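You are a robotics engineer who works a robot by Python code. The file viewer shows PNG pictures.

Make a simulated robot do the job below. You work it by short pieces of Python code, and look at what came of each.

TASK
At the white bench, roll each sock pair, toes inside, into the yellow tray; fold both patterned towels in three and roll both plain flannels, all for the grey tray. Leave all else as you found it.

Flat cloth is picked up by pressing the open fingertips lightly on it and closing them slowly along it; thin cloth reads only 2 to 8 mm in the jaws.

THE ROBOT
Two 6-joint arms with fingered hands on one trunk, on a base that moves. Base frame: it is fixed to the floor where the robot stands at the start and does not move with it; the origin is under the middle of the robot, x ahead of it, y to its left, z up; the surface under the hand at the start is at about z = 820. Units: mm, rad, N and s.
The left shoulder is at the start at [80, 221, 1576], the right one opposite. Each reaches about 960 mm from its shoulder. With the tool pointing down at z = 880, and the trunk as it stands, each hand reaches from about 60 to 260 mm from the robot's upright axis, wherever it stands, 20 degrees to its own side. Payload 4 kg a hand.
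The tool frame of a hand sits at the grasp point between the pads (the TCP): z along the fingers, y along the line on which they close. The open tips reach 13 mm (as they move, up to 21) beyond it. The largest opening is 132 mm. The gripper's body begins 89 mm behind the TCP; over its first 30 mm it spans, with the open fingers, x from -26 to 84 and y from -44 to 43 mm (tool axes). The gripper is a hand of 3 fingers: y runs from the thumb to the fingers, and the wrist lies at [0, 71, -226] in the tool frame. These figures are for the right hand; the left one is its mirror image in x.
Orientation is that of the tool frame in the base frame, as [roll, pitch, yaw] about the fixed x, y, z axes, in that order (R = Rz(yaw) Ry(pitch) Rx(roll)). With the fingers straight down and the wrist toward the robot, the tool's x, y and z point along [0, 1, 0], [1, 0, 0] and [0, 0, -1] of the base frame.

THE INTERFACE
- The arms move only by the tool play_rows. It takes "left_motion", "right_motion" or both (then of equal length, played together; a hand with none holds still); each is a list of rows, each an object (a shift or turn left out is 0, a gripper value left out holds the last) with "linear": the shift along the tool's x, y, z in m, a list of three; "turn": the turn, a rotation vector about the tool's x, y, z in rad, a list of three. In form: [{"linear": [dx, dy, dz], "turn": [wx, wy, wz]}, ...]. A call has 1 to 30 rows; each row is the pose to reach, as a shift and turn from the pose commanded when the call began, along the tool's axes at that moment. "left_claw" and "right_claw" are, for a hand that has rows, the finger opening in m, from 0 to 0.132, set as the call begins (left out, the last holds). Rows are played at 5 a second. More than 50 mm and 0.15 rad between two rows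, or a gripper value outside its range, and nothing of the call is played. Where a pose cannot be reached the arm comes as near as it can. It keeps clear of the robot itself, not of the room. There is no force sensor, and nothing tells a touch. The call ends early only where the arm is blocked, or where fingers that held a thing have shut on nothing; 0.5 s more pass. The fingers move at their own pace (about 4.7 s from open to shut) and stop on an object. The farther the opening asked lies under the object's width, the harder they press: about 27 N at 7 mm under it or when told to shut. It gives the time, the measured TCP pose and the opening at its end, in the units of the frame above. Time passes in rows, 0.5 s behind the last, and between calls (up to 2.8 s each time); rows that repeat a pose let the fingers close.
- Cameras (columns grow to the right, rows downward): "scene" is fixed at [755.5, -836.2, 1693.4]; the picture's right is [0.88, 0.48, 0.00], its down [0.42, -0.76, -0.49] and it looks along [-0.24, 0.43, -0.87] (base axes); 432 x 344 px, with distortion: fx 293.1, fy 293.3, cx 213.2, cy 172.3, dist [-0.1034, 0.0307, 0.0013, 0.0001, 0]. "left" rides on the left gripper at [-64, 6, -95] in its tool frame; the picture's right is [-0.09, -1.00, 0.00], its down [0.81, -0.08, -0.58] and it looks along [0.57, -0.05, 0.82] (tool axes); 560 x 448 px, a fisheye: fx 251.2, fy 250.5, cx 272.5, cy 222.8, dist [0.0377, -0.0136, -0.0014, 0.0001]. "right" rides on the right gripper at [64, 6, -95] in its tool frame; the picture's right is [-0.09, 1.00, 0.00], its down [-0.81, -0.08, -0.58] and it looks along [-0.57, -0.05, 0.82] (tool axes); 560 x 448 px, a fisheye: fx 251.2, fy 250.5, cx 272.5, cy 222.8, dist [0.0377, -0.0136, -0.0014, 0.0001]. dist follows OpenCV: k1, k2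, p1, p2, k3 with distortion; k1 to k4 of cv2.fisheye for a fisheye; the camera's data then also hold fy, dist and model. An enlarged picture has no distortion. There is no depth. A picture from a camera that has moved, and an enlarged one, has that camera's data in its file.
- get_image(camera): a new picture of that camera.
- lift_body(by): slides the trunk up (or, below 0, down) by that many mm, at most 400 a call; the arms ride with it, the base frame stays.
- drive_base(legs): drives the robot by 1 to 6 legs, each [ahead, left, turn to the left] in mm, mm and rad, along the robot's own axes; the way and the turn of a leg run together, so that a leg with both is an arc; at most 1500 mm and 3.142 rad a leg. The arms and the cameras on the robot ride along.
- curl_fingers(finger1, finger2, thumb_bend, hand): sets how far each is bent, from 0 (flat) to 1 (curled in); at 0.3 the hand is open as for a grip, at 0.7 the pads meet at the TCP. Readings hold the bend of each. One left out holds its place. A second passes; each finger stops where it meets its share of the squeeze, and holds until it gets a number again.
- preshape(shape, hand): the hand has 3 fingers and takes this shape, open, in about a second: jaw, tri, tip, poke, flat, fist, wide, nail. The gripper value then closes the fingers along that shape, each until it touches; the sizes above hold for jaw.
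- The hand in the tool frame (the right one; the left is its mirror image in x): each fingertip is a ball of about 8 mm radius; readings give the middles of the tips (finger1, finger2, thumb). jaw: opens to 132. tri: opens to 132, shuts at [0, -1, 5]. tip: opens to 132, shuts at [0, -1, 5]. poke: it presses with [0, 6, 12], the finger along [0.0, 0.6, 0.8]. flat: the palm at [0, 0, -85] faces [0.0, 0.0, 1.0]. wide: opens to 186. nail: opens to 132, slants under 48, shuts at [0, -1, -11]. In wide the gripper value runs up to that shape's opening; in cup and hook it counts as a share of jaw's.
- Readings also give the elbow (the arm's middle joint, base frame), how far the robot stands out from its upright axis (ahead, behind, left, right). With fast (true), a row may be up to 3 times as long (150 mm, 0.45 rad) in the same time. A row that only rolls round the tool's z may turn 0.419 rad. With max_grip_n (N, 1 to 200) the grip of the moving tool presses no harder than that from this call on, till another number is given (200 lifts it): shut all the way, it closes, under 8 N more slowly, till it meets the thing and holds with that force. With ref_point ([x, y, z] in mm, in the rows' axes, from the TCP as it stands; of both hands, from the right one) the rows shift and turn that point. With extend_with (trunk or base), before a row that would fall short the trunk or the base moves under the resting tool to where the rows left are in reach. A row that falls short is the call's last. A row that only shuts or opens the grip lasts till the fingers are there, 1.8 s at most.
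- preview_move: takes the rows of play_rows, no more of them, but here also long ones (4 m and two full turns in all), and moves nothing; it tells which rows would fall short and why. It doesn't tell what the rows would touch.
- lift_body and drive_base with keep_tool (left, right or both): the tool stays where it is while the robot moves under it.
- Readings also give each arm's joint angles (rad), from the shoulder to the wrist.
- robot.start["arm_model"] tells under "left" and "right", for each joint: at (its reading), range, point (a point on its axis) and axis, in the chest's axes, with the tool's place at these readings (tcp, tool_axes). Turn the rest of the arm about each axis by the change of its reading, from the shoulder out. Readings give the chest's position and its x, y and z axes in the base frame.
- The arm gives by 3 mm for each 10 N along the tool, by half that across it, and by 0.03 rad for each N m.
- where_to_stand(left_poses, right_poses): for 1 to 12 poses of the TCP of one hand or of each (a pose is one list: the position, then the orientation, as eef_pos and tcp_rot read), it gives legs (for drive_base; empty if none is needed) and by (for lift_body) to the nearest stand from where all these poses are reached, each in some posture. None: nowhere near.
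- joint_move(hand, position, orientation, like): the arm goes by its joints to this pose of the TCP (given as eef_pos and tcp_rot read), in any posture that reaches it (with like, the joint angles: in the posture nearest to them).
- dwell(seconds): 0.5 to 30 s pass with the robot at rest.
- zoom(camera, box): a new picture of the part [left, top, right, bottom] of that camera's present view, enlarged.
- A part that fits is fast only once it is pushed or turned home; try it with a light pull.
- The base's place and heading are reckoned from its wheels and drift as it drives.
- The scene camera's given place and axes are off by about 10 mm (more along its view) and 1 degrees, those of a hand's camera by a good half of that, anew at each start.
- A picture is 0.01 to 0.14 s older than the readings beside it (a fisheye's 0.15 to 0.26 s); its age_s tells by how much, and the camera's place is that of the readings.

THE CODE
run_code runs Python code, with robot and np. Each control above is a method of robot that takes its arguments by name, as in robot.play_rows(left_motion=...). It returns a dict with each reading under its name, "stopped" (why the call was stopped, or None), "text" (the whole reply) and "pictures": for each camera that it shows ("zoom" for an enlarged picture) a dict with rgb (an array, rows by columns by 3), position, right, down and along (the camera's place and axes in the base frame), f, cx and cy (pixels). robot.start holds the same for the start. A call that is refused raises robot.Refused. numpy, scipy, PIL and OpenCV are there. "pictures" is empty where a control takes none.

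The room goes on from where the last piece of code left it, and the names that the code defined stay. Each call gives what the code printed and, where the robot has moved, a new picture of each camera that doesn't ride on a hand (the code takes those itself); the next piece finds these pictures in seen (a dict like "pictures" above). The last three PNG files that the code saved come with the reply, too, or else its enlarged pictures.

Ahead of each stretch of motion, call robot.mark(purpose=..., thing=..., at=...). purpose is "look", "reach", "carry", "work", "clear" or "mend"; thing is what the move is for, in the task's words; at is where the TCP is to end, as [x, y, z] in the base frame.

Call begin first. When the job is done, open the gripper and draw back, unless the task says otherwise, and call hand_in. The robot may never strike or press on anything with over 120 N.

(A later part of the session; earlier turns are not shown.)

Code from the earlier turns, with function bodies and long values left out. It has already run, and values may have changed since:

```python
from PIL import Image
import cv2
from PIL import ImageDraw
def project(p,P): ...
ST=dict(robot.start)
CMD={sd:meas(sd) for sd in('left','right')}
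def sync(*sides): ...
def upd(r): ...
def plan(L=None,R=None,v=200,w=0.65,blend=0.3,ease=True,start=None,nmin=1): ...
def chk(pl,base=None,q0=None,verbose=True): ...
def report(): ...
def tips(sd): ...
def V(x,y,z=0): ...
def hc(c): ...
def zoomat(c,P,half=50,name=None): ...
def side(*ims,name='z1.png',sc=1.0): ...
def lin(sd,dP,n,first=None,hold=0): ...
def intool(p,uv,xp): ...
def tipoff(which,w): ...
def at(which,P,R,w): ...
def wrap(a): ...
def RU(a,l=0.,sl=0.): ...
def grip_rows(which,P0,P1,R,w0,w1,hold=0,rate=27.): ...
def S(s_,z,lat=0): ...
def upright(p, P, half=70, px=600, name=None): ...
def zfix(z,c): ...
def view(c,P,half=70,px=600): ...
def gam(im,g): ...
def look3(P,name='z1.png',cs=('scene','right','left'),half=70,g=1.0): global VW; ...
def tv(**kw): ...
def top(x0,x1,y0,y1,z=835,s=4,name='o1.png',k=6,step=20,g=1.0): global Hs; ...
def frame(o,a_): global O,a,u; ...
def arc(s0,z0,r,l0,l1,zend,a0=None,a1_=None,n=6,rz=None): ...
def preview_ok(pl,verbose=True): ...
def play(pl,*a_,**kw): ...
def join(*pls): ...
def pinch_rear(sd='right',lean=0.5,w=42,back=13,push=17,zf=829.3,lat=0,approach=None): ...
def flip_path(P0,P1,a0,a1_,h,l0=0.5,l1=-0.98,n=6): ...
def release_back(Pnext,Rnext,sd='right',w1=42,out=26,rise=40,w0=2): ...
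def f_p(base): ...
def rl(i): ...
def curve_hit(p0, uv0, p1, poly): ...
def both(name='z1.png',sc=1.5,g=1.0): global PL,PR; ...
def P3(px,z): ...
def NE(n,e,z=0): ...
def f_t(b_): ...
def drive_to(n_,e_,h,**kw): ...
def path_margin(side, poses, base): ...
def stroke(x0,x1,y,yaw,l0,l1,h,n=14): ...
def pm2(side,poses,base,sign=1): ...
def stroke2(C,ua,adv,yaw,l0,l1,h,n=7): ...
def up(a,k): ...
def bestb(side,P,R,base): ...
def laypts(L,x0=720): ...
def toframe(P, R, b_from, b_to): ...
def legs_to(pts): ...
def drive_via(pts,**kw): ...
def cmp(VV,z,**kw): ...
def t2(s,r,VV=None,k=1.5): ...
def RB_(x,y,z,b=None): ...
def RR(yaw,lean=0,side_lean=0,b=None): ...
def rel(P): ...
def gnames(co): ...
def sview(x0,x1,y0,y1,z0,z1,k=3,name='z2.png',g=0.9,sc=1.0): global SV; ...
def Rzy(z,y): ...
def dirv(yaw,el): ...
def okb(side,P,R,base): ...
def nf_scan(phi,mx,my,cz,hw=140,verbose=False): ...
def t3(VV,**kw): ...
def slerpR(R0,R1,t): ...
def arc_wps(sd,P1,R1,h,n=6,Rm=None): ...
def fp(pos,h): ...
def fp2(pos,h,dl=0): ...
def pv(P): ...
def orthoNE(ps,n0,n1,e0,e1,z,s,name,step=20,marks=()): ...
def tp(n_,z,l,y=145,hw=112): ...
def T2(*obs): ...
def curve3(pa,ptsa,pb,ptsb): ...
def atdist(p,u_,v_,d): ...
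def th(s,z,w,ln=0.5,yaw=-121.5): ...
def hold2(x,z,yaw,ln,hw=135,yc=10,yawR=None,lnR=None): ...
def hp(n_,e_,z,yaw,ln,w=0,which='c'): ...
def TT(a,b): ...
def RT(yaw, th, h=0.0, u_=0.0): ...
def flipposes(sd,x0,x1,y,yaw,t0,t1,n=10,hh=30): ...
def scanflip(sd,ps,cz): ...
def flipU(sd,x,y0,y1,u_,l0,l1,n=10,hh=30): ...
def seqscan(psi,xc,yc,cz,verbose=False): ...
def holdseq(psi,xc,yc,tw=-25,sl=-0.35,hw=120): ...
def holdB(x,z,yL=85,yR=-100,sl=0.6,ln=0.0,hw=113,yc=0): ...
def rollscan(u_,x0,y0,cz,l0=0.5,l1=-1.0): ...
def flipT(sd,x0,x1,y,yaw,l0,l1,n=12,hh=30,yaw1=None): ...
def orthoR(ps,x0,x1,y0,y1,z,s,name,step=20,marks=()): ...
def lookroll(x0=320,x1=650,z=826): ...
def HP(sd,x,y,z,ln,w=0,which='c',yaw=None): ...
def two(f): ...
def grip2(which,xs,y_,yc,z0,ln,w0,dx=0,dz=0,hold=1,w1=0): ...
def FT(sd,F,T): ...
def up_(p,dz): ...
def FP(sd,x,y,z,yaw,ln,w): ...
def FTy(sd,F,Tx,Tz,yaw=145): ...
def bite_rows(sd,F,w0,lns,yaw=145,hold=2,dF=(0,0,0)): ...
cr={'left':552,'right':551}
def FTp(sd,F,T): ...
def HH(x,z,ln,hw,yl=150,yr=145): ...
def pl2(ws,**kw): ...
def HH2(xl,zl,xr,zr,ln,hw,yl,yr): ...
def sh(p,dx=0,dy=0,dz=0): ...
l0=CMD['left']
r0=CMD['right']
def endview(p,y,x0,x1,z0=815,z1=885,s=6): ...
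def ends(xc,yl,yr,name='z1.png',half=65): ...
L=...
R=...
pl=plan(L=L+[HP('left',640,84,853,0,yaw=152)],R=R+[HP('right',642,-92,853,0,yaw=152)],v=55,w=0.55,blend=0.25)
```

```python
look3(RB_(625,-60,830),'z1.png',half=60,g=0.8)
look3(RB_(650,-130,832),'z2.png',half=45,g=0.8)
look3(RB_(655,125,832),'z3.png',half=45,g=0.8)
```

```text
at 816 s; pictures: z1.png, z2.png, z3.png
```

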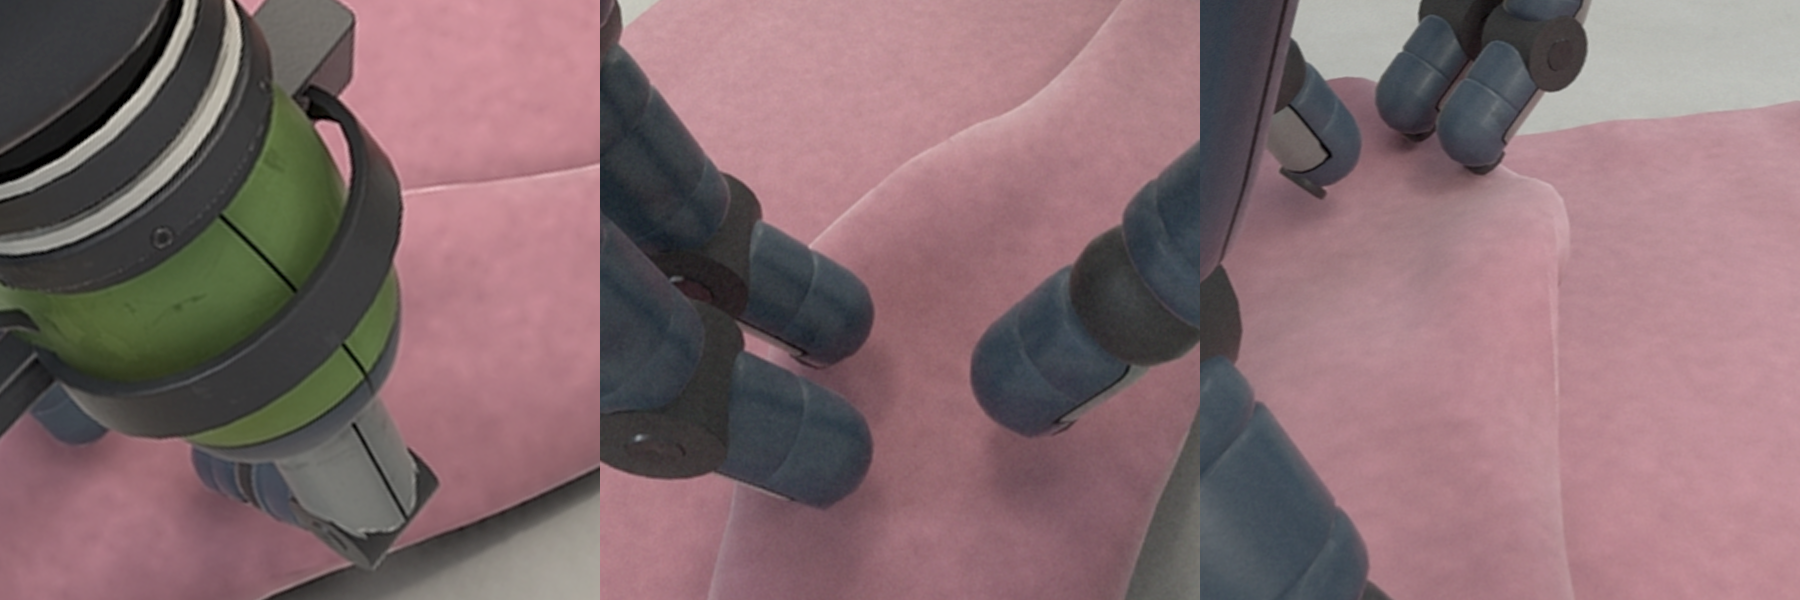

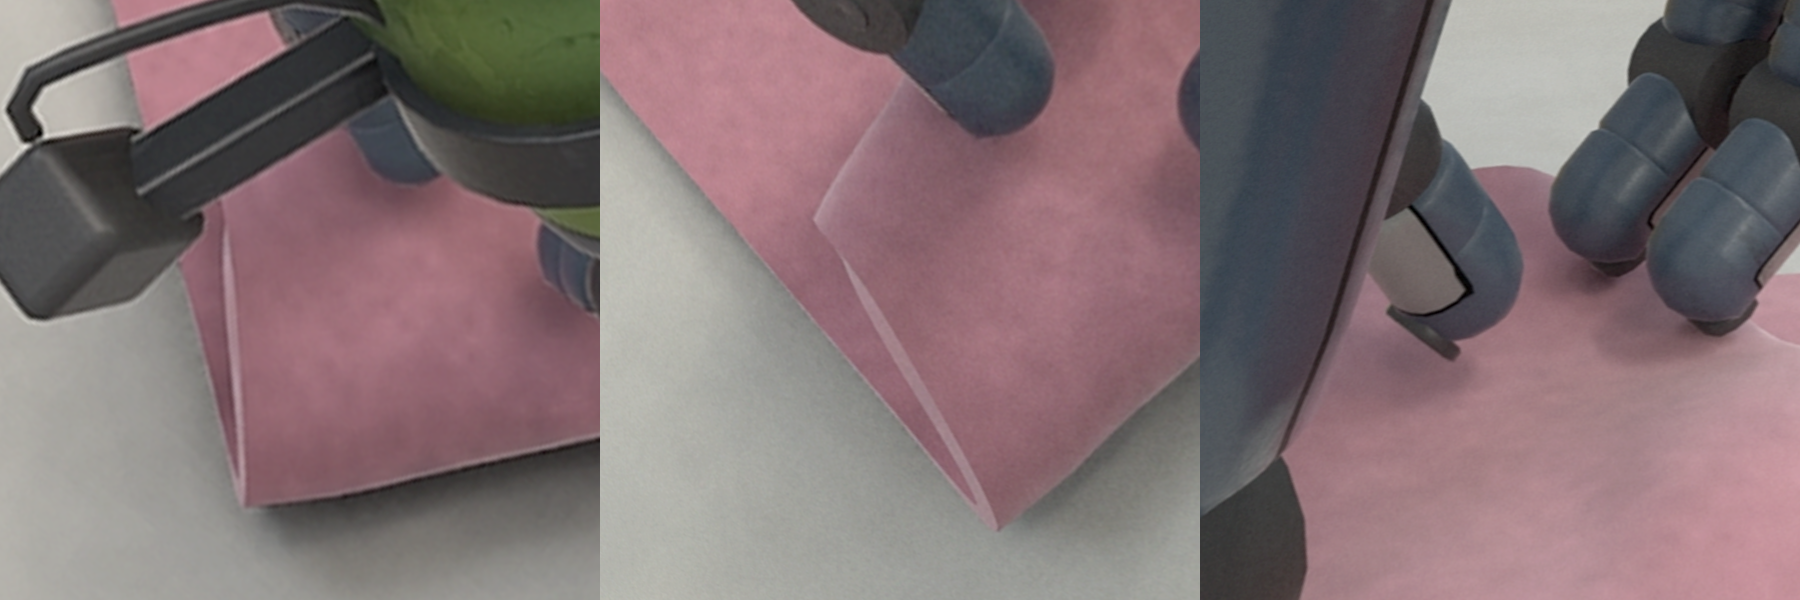

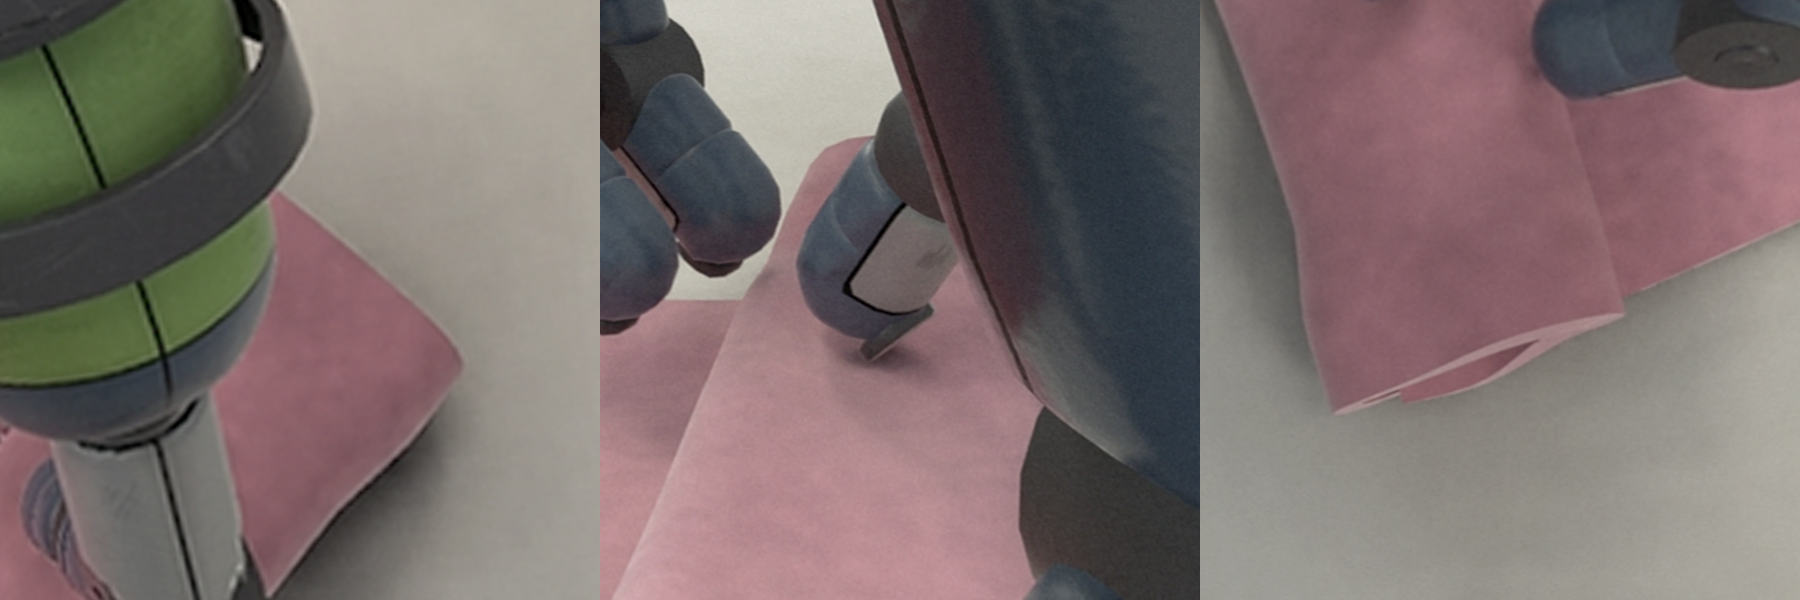

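```python
def bite2(sd,back,yF,depth,zF,yaw=157,gap=12,zT=(829.3,829.3,829.3,829.5,832,836),hold=2,push=0):
    F=(back-depth,yF,zF); p,w0,_,ln0=FTy(sd,F,back+gap,zT[0],yaw)
    n=max(2,int(np.ceil(w0/27/0.2))); rows=[]
    for i in range(1,n+1):
        f=i/n; w=w0*(1-f); zt=np.interp(f,np.linspace(0,1,len(zT)),zT)
        ln=np.arcsin(np.clip((zt-zF)/(w+16.5),-0.6,0.6))
        rows.append(FP(sd,F[0]+push*f,yF,zF,yaw,ln,w))
    return p,w0,rows+[rows[-1]]*hold
B={sd:bite2(sd,683,107,31,838.3) for sd in cr}
print(B['left'][1])
robot.mark(purpose='reach',thing='pink flannel',at=list(map(float,RB_(672,-4,840))))
pl=plan(**two(lambda sd,s_:[sh(B[sd][0],-10,-s_*3,26),up_(B[sd][0],18),B[sd][0]]),v=50,w=0.45)
chk(pl); chk({sd:B[sd][2] for sd in cr})
play(pl,lc=B['left'][1],rc=B['right'][1])
for sd in cr: print(sd, np.round([rel(t) for t in tips(sd)],1))
look3(RB_(670,-105,832),'z1.png',half=55,g=0.8)
look3(RB_(670,100,832),'z2.png',half=55,g=0.8)
```

```text
31.07258380499563
left rows 9 min margin 0.07 at 8 [-0.21  0.79  0.28  0.17 -0.58  2.84] end [-0.21  0.79  0.28  0.17 -0.58  2.84] max dq 0.14 elbow zmin 1173
right rows 9 min margin 0.15 at 4 [-0.19  0.62  0.68  0.14 -0.81  2.85] end [-0.18  0.73  0.4   0.18 -0.64  2.81] max dq 0.12 elbow zmin 1172
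left rows 8 min margin -9.00 at 0 [-0.22  0.36  1.08  0.26 -0.77  2.74] end [-0.2   0.56  0.72  0.16 -0.74  2.86] max dq 0.36 elbow zmin 1211
right rows 8 min margin -9.00 at 1 [-0.18  0.77  0.33  0.17 -0.63  2.81] end [-0.17  0.54  0.74  0.18 -0.75  2.82] max dq 0.41 elbow zmin 1207
  left [ 655.7 -530.6  839.7] err [ 2.7 -1.7  0.9] 0.006 w 31.2 q [-0.22  0.81  0.26  0.17 -0.58  2.83] |  right [ 609.1 -718.7  839.3] err [ 2.  -0.1  0.5] 0.002 w 31.4 q [-0.18  0.7   0.47  0.16 -0.68  2.83] | t 818.8
left [[659.9 113.  840. ]
 [650.9  90.7 839.2]
 [698.4  83.6 830.3]]
right [[ 658.  -121.7  838.3]
 [ 648.7  -99.9  839. ]
 [ 696.8  -92.4  831.5]]
at 819 s; pictures: scene, z1.png, z2.png
```

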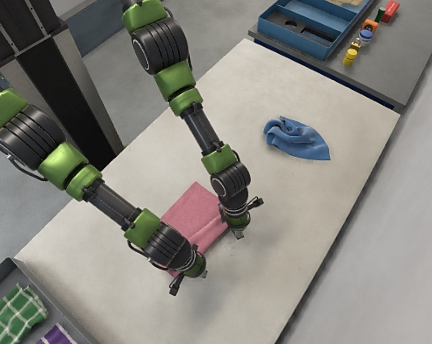

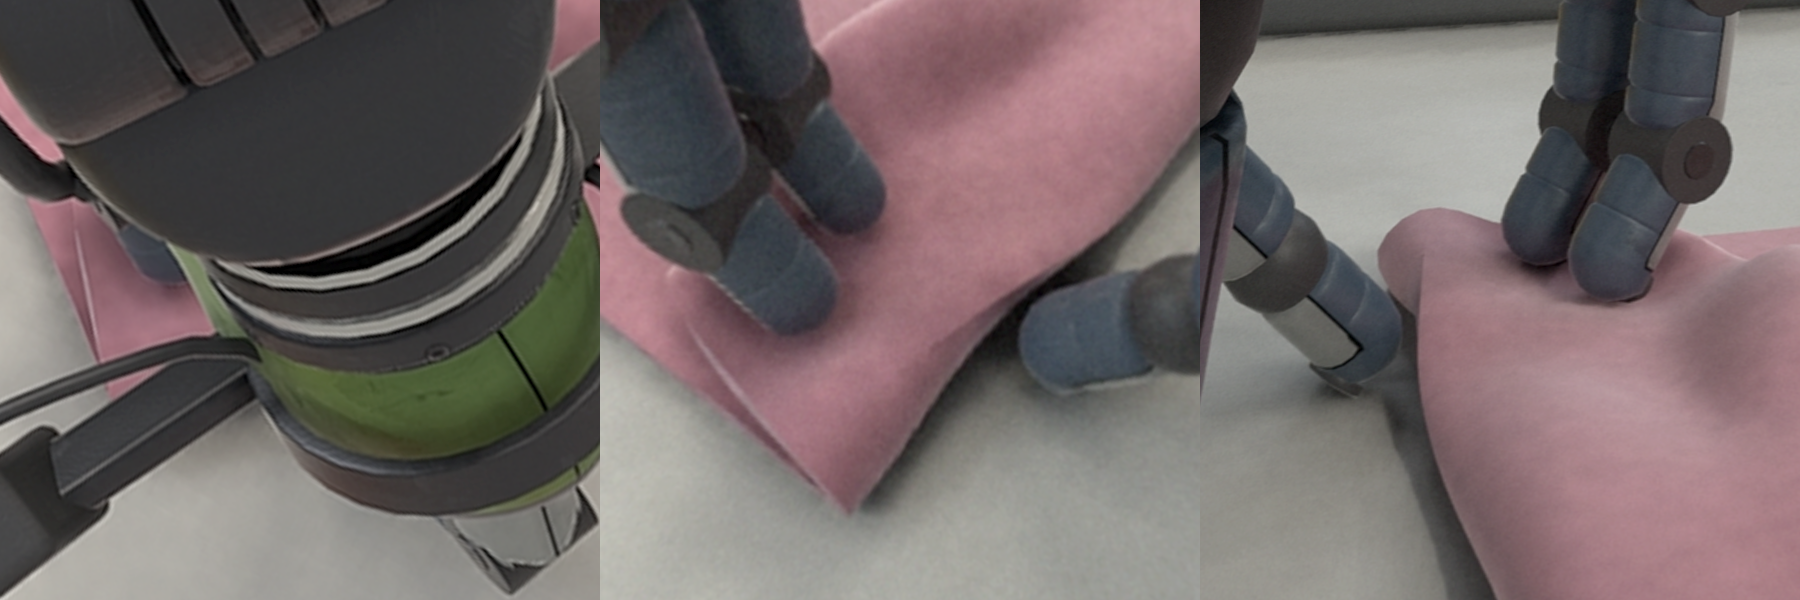

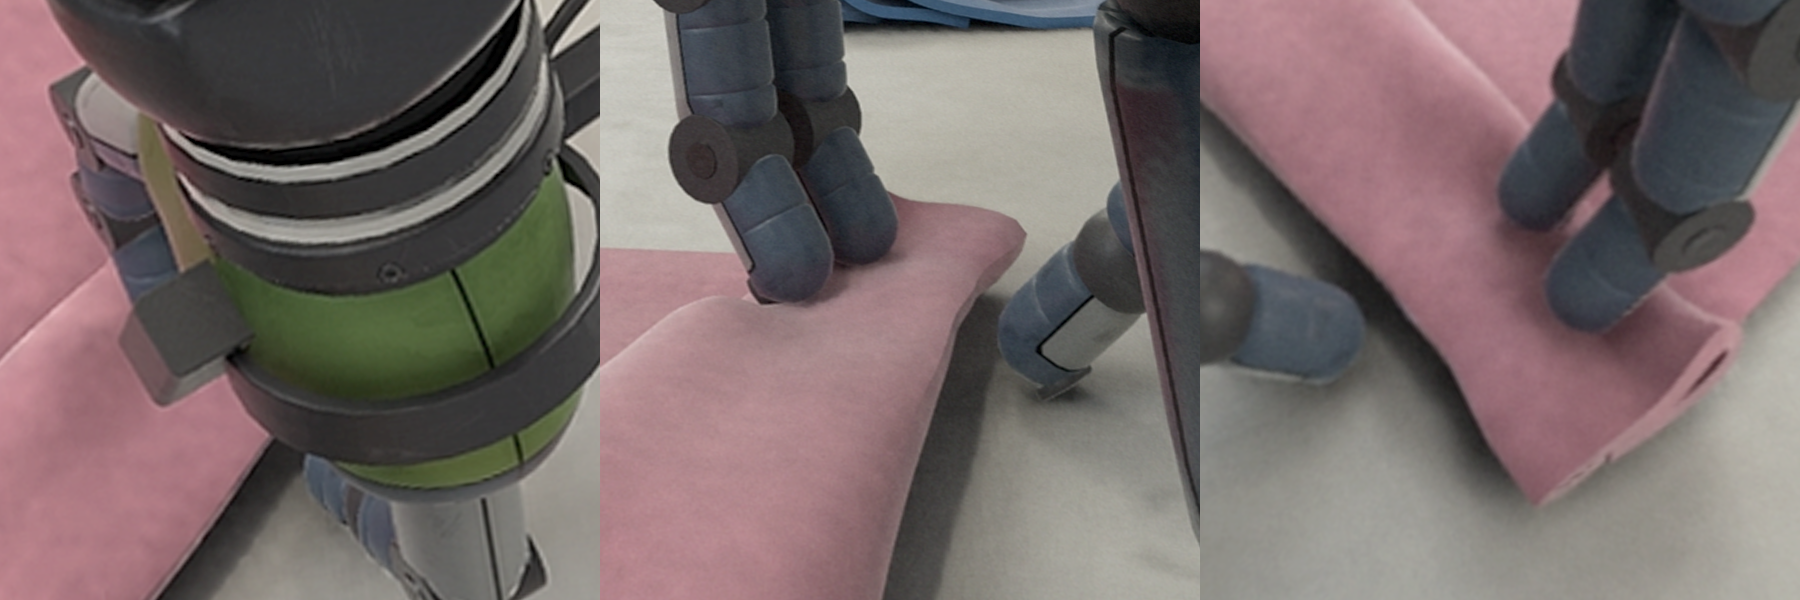

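```python
robot.mark(purpose='work',thing='pink flannel',at=list(map(float,RB_(660,-4,842))))
keep=dict(CMD)
r=upd(robot.lift_body(by=-65,keep_tool='both')); sync(); report(); print(r['stopped'],ST['chest position'])
for sd in cr: print(sd, np.round([rel(t) for t in tips(sd)],1))
rows={sd:B[sd][2] for sd in cr}; chk(rows)
```

```text
left [ 654.1 -530.1  840.5] err [0. 0. 0.] 0.000 w 31.0 q [-0.22  0.59  0.87  0.12 -0.97  2.91] |  right [ 608.2 -718.8  839.8] err [0. 0. 0.] 0.000 w 30.7 q [-0.18  0.56  0.91  0.12 -0.98  2.89] | t 821.0
None [-13.6, -461.6, 1442.5]
left [[658.3 113.1 840.8]
 [648.3  91.2 840.2]
 [697.7  83.2 832.1]]
right [[ 657.2 -122.1  838.8]
 [ 648.4 -100.5  839.1]
 [ 696.9  -92.6  830.3]]
left rows 8 min margin 0.07 at 3 [-0.22  0.66  0.74  0.08 -1.01  2.93] end [-0.2   0.48  1.04  0.13 -0.98  2.9 ] max dq 0.20 elbow zmin 1129
right rows 8 min margin 0.11 at 3 [-0.19  0.64  0.77  0.1  -1.03  2.9 ] end [-0.17  0.47  1.06  0.14 -0.99  2.87] max dq 0.19 elbow zmin 1126
at 821 s; pictures: scene
```

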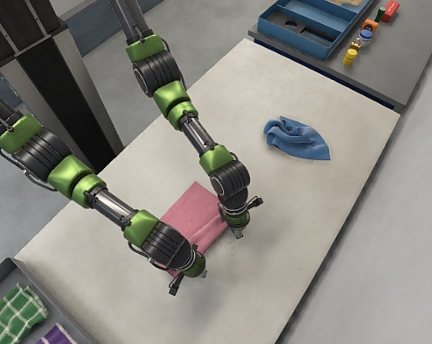

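```python
play(rows,lc=0,rc=0)
for sd in cr: print(sd, np.round([rel(t) for t in tips(sd)],1))
look3(RB_(660,-105,835),'z1.png',half=55,g=0.8)
look3(RB_(660,100,835),'z2.png',half=55,g=0.8)
print([np.round(rel(CMD[sd][0]+CMD[sd][1]@tipoff('c',0)),1) for sd in cr])
```

```text
left [ 640.4 -520.4  843. ] err [-0.2 -0.7  0.9] 0.008 w 1.0 q [-0.21  0.48  1.06  0.12 -0.98  2.9 ] |  right [ 592.4 -719.7  842.6] err [0.5 1.5 0.5] 0.007 w 0.0 q [-0.17  0.47  1.08  0.14 -1.    2.87] | t 823.3
left [[659.3 111.  839.1]
 [649.1  89.2 839.3]
 [668.8  93.  838.8]]
right [[ 659.  -120.6  838.7]
 [ 649.   -99.2  838.5]
 [ 669.1 -103.7  836. ]]
[array([659.5,  98.5, 837.2]), array([ 659.1, -109.3,  837.2])]
at 824 s; pictures: scene, z1.png, z2.png
```

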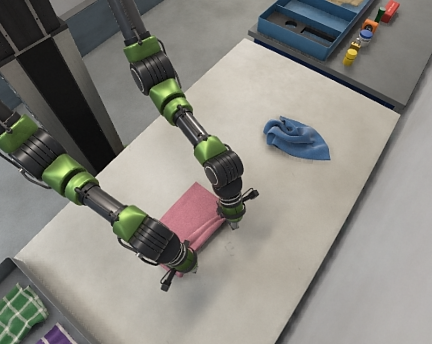

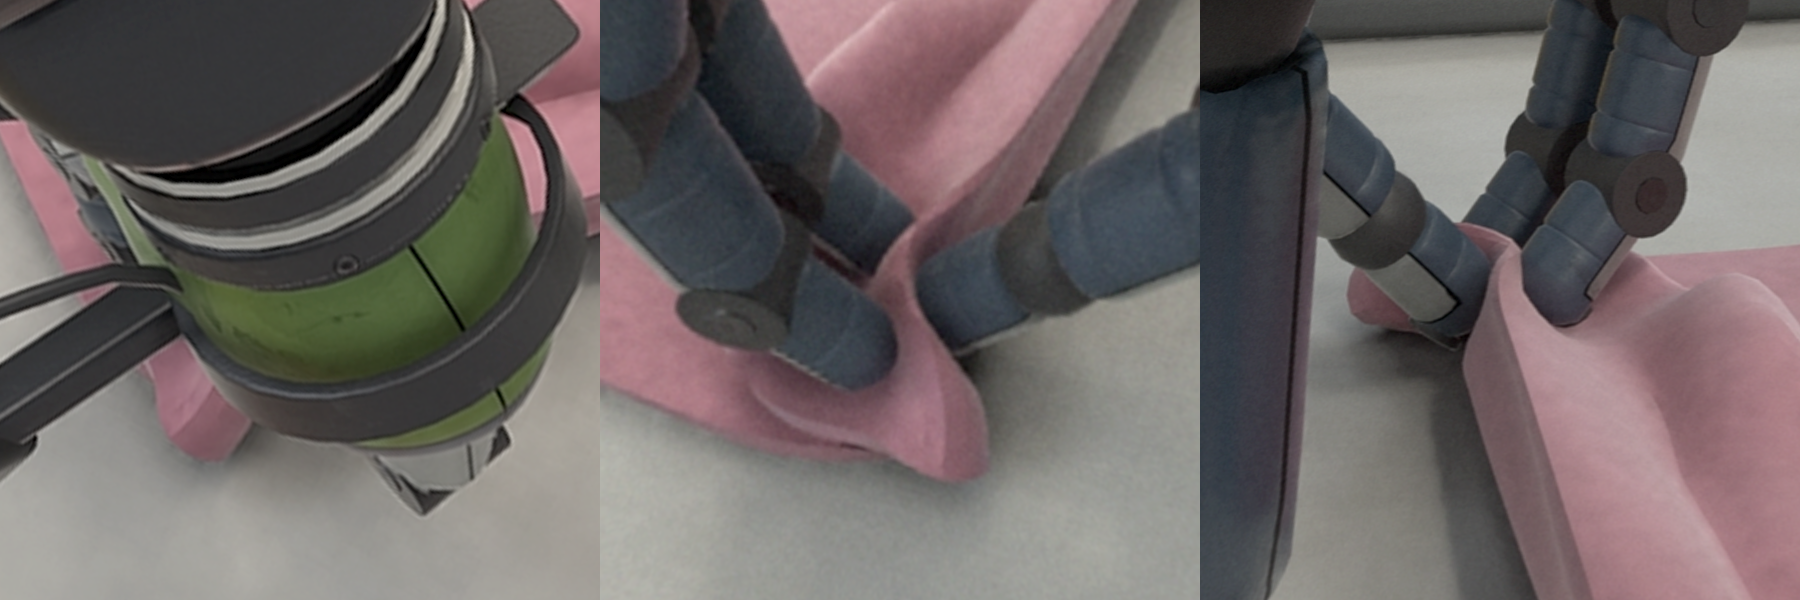

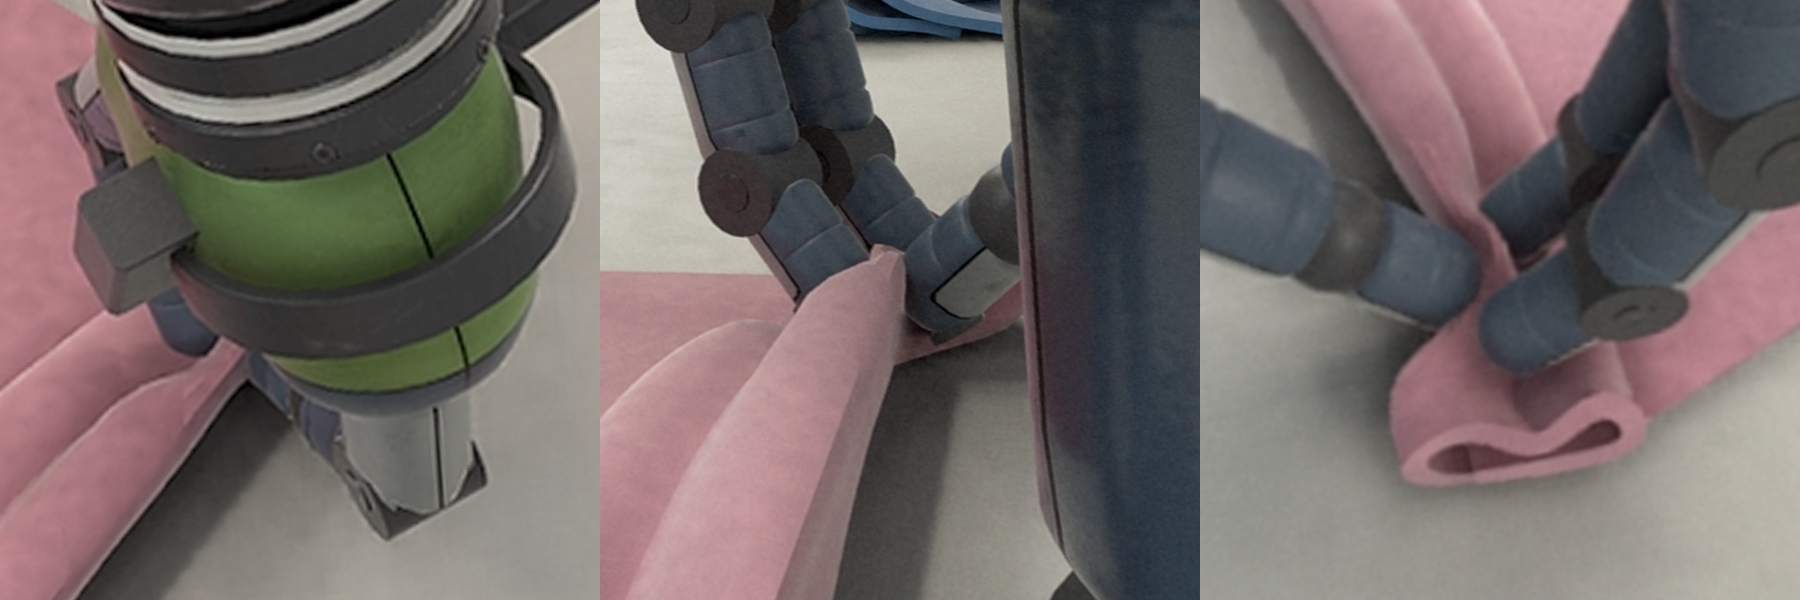

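```python
robot.mark(purpose='work',thing='pink flannel',at=list(map(float,RB_(594,-5,853))))
YC=-5.4
ws=[HH2(655,852,656,854,0.15,104,156,156),HH2(636,864,637,868,0.5,104,154,154),HH2(610,861,612,866,0.8,104,153,153),HH2(593,850,595,852,0.92,104,152,152)]
pl=pl2(ws,v=55,w=0.45); chk(pl); play(pl)
lookroll(430,760,828); ends(610,133,-140,'z3.png')
look3(RB_(605,-65,835),'z1.png',half=70,g=0.8)
```

```text
left rows 15 min margin 0.10 at 0 [-0.2   0.47  1.06  0.13 -0.97  2.9 ] end [-0.07 -0.13  1.41  2.2  -0.53  0.89] max dq 0.38 elbow zmin 1065
right rows 15 min margin 0.14 at 0 [-0.17  0.46  1.08  0.15 -0.98  2.86] end [-0.   -0.13  1.42  2.12 -0.58  0.96] max dq 0.33 elbow zmin 1065
  left [ 571.3 -502.   850. ] err [-1.1 -0.9 -3. ] 0.004 w 0.7 q [-0.07 -0.13  1.4   2.22 -0.54  0.86] |  right [ 525.5 -705.6  853.9] err [ 0.5  1.8 -1.1] 0.011 w 0.0 q [-0.01 -0.13  1.42  2.12 -0.58  0.96] | t 827.0
(741, 776, 3)
at 827 s; pictures: scene, z2.png, z3.png, z1.png
```

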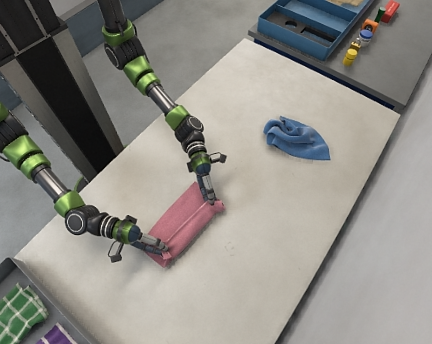

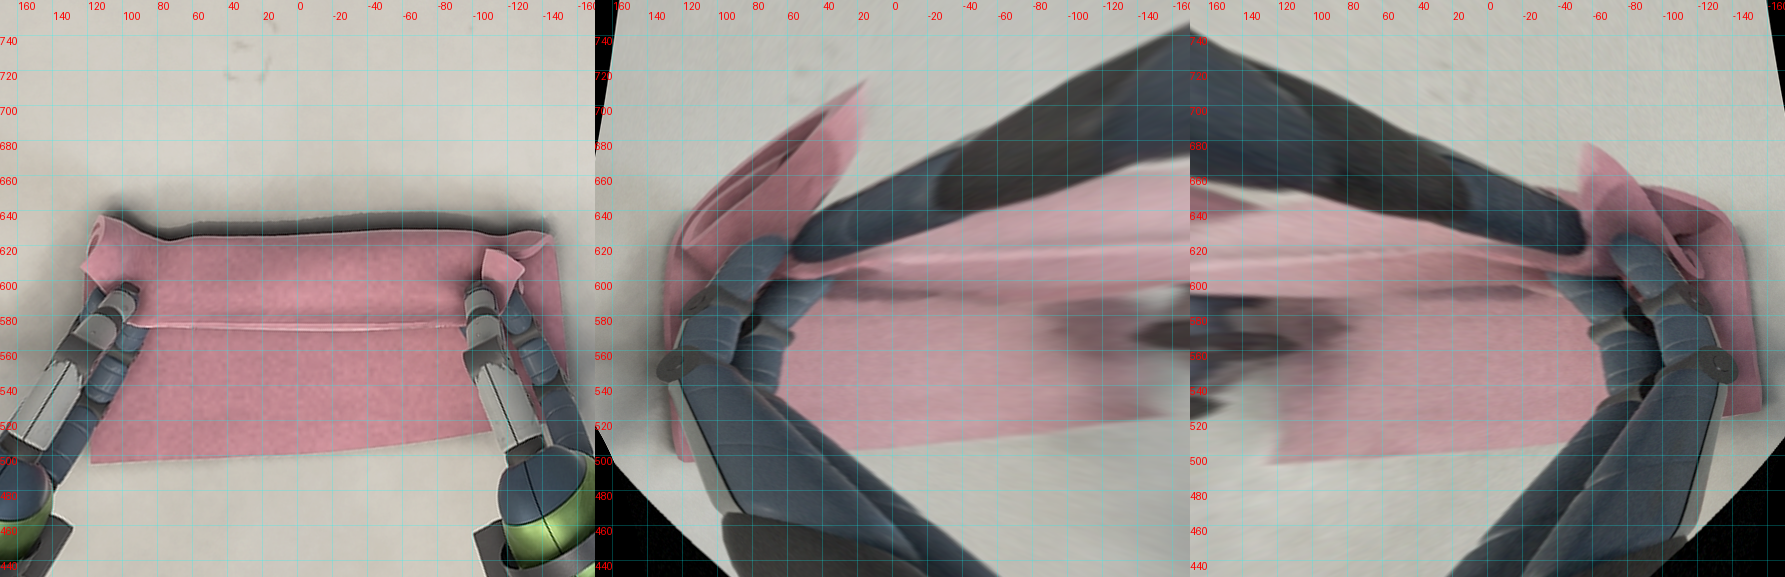

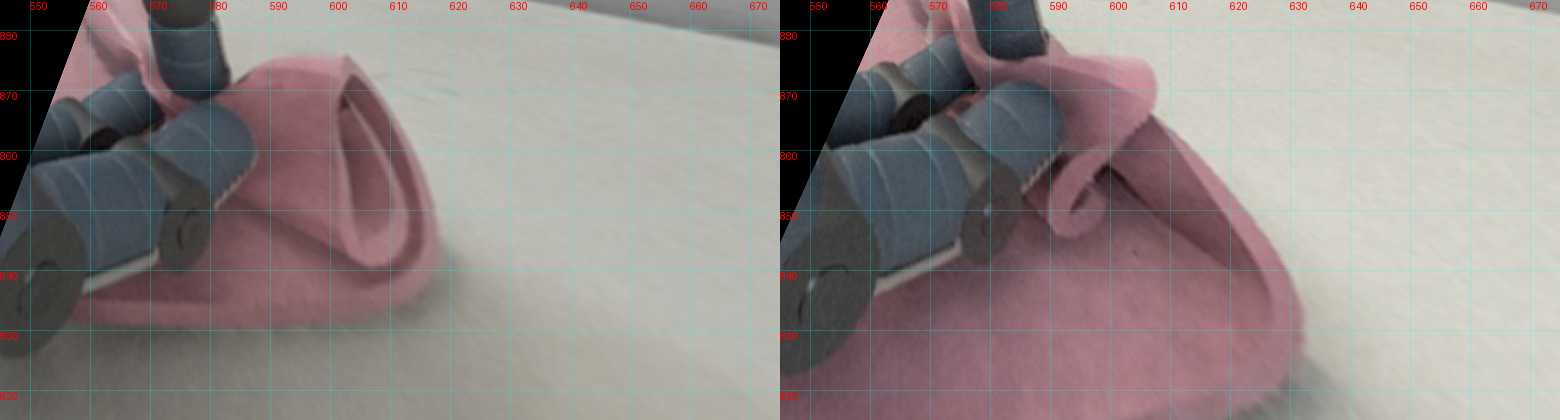

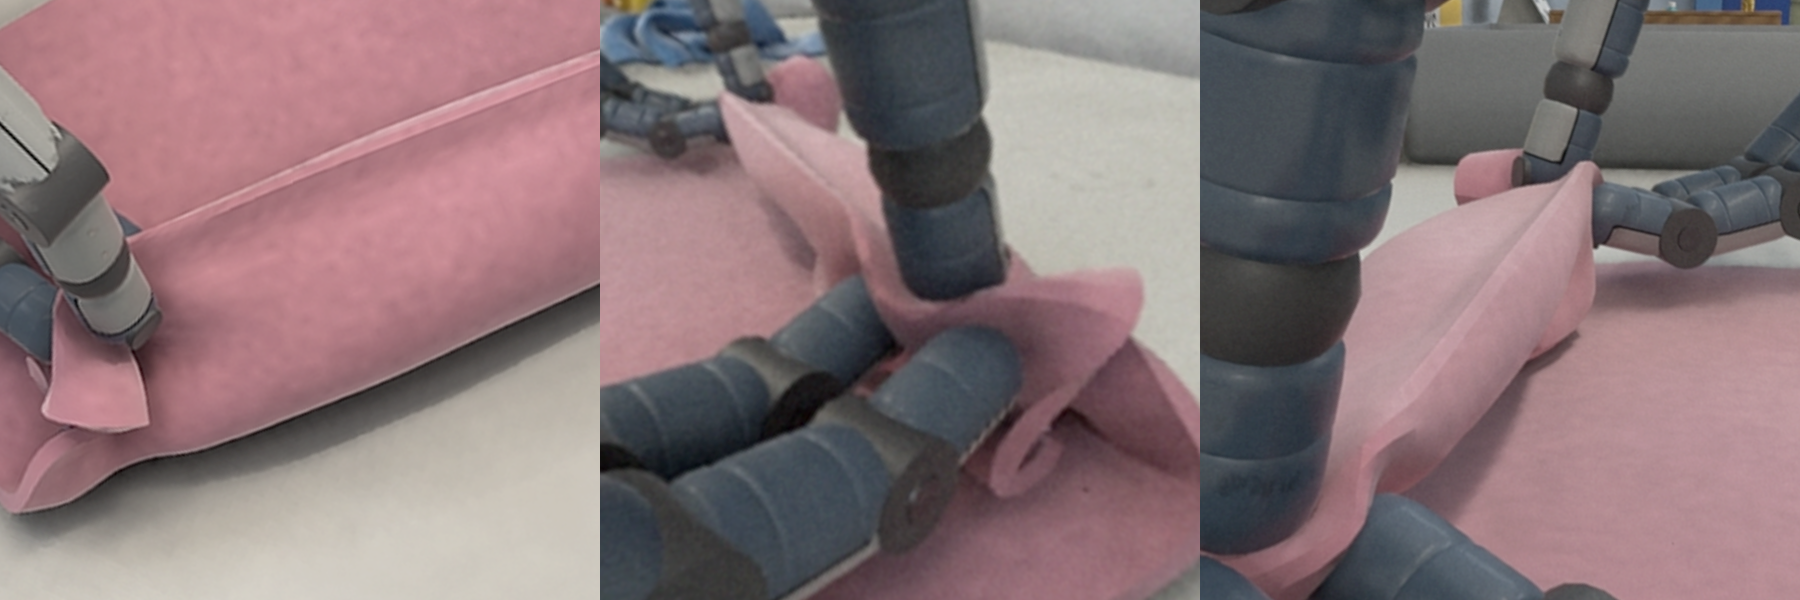

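```python
robot.mark(purpose='clear',thing='pink flannel',at=list(map(float,RB_(594,-5,858))))
sync()
pl={}
for sd in cr:
    P,R_=CMD[sd]; F=P+R_@tipoff('f',0)
    pl[sd]=grip_rows('f',F,F+V(0,0,0 if sd=='left' else -3),R_,0,16,hold=1)
play(pl,lc=16,rc=16)
lookroll(430,760,828); ends(610,133,-140,'z3.png')
```

```text
left [ 574.5 -503.2  857.3] err [-0.4  2.   0.9] 0.003 w 14.9 q [-0.07 -0.13  1.42  2.2  -0.53  0.89] |  right [ 529.1 -706.6  857.9] err [-1.1 -2.3  0.7] 0.006 w 18.2 q [-0.01 -0.12  1.43  2.11 -0.57  0.97] | t 828.4
(745, 777, 3)
at 828 s; pictures: scene, z1.png, z2.png, z3.png
```

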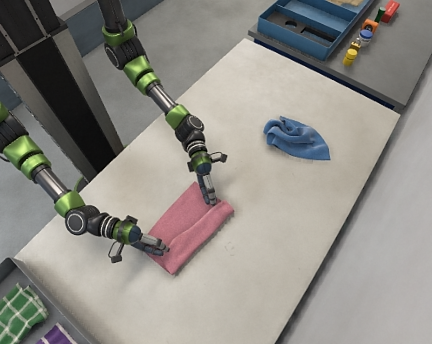

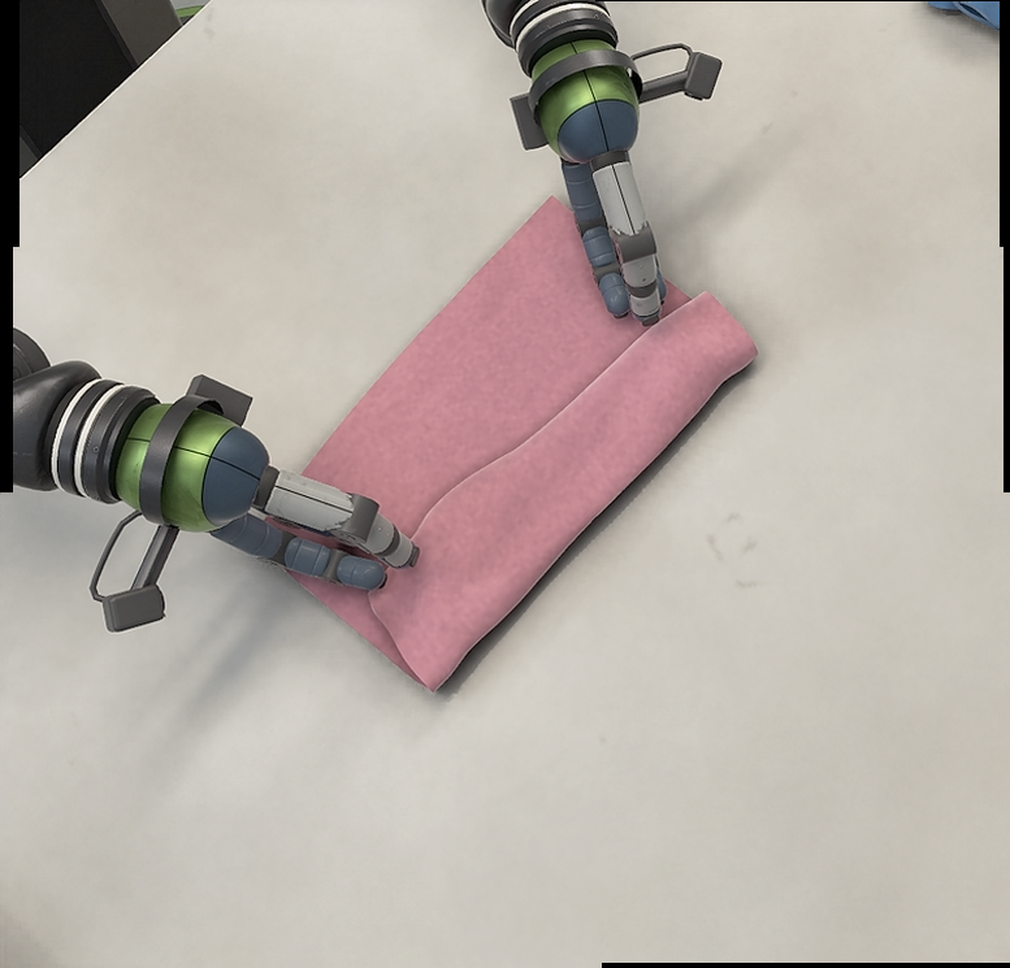

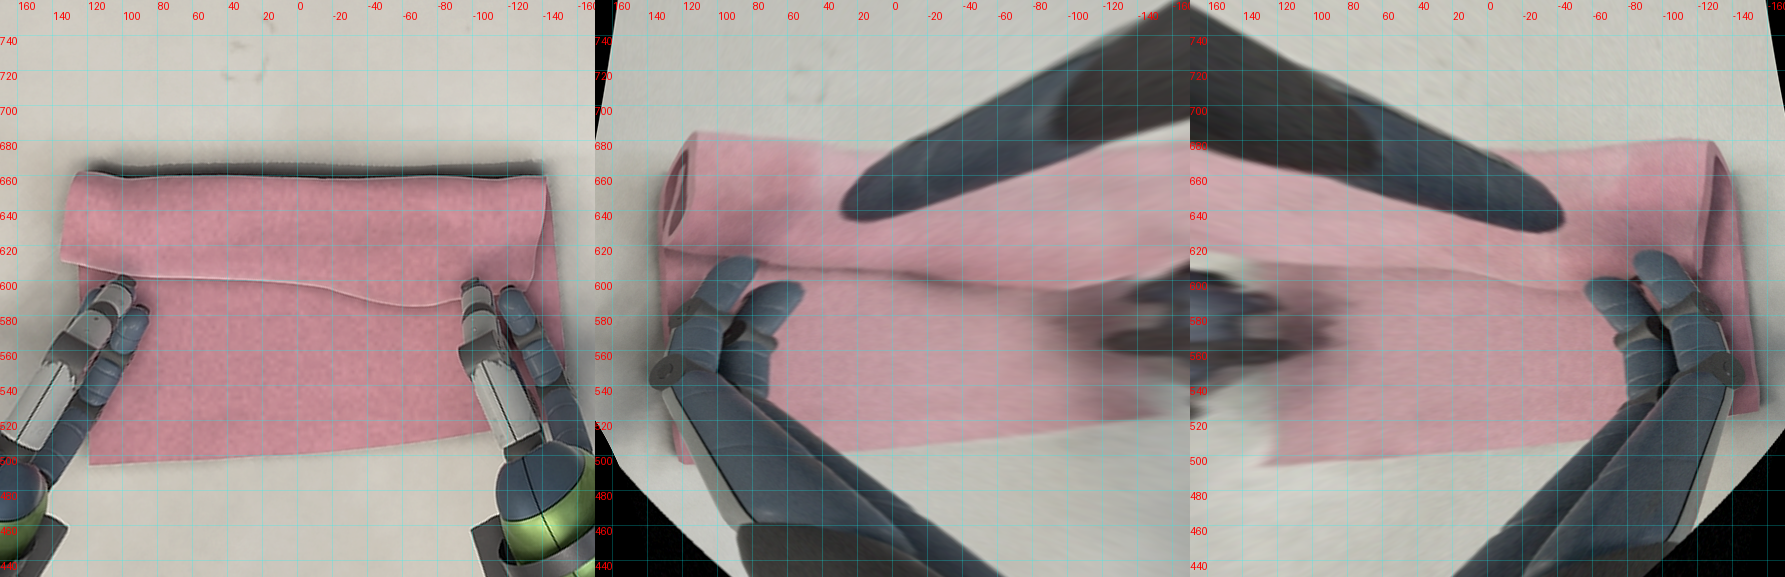

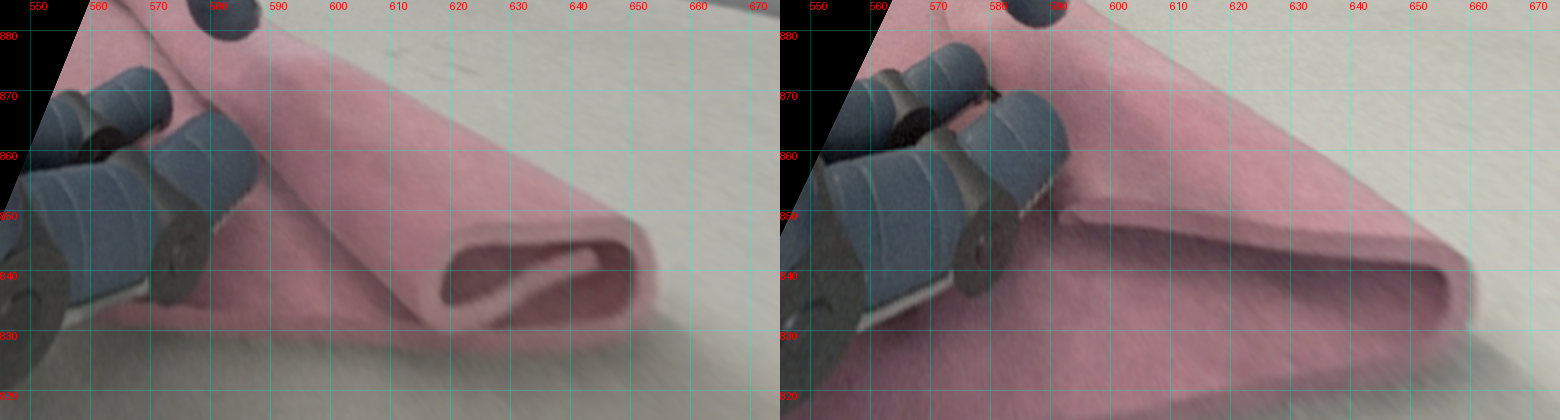

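```python
look3(RB_(615,-100,835),'z1.png',half=65,g=0.8)
look3(RB_(610,-20,835),'z2.png',half=80,g=0.8)
look3(RB_(635,120,835),'z3.png',half=45,g=0.8)
for sd in cr: print(sd, np.round([rel(t) for t in tips(sd)],1))
```

```text
left [[593.6 114.5 840.9]
 [582.1  91.6 840.9]
 [603.8  93.  868. ]]
right [[ 595.5 -121.5  843.6]
 [ 584.9  -99.5  842.7]
 [ 605.6 -102.7  867.6]]
at 828 s; pictures: z1.png, z2.png, z3.png
```

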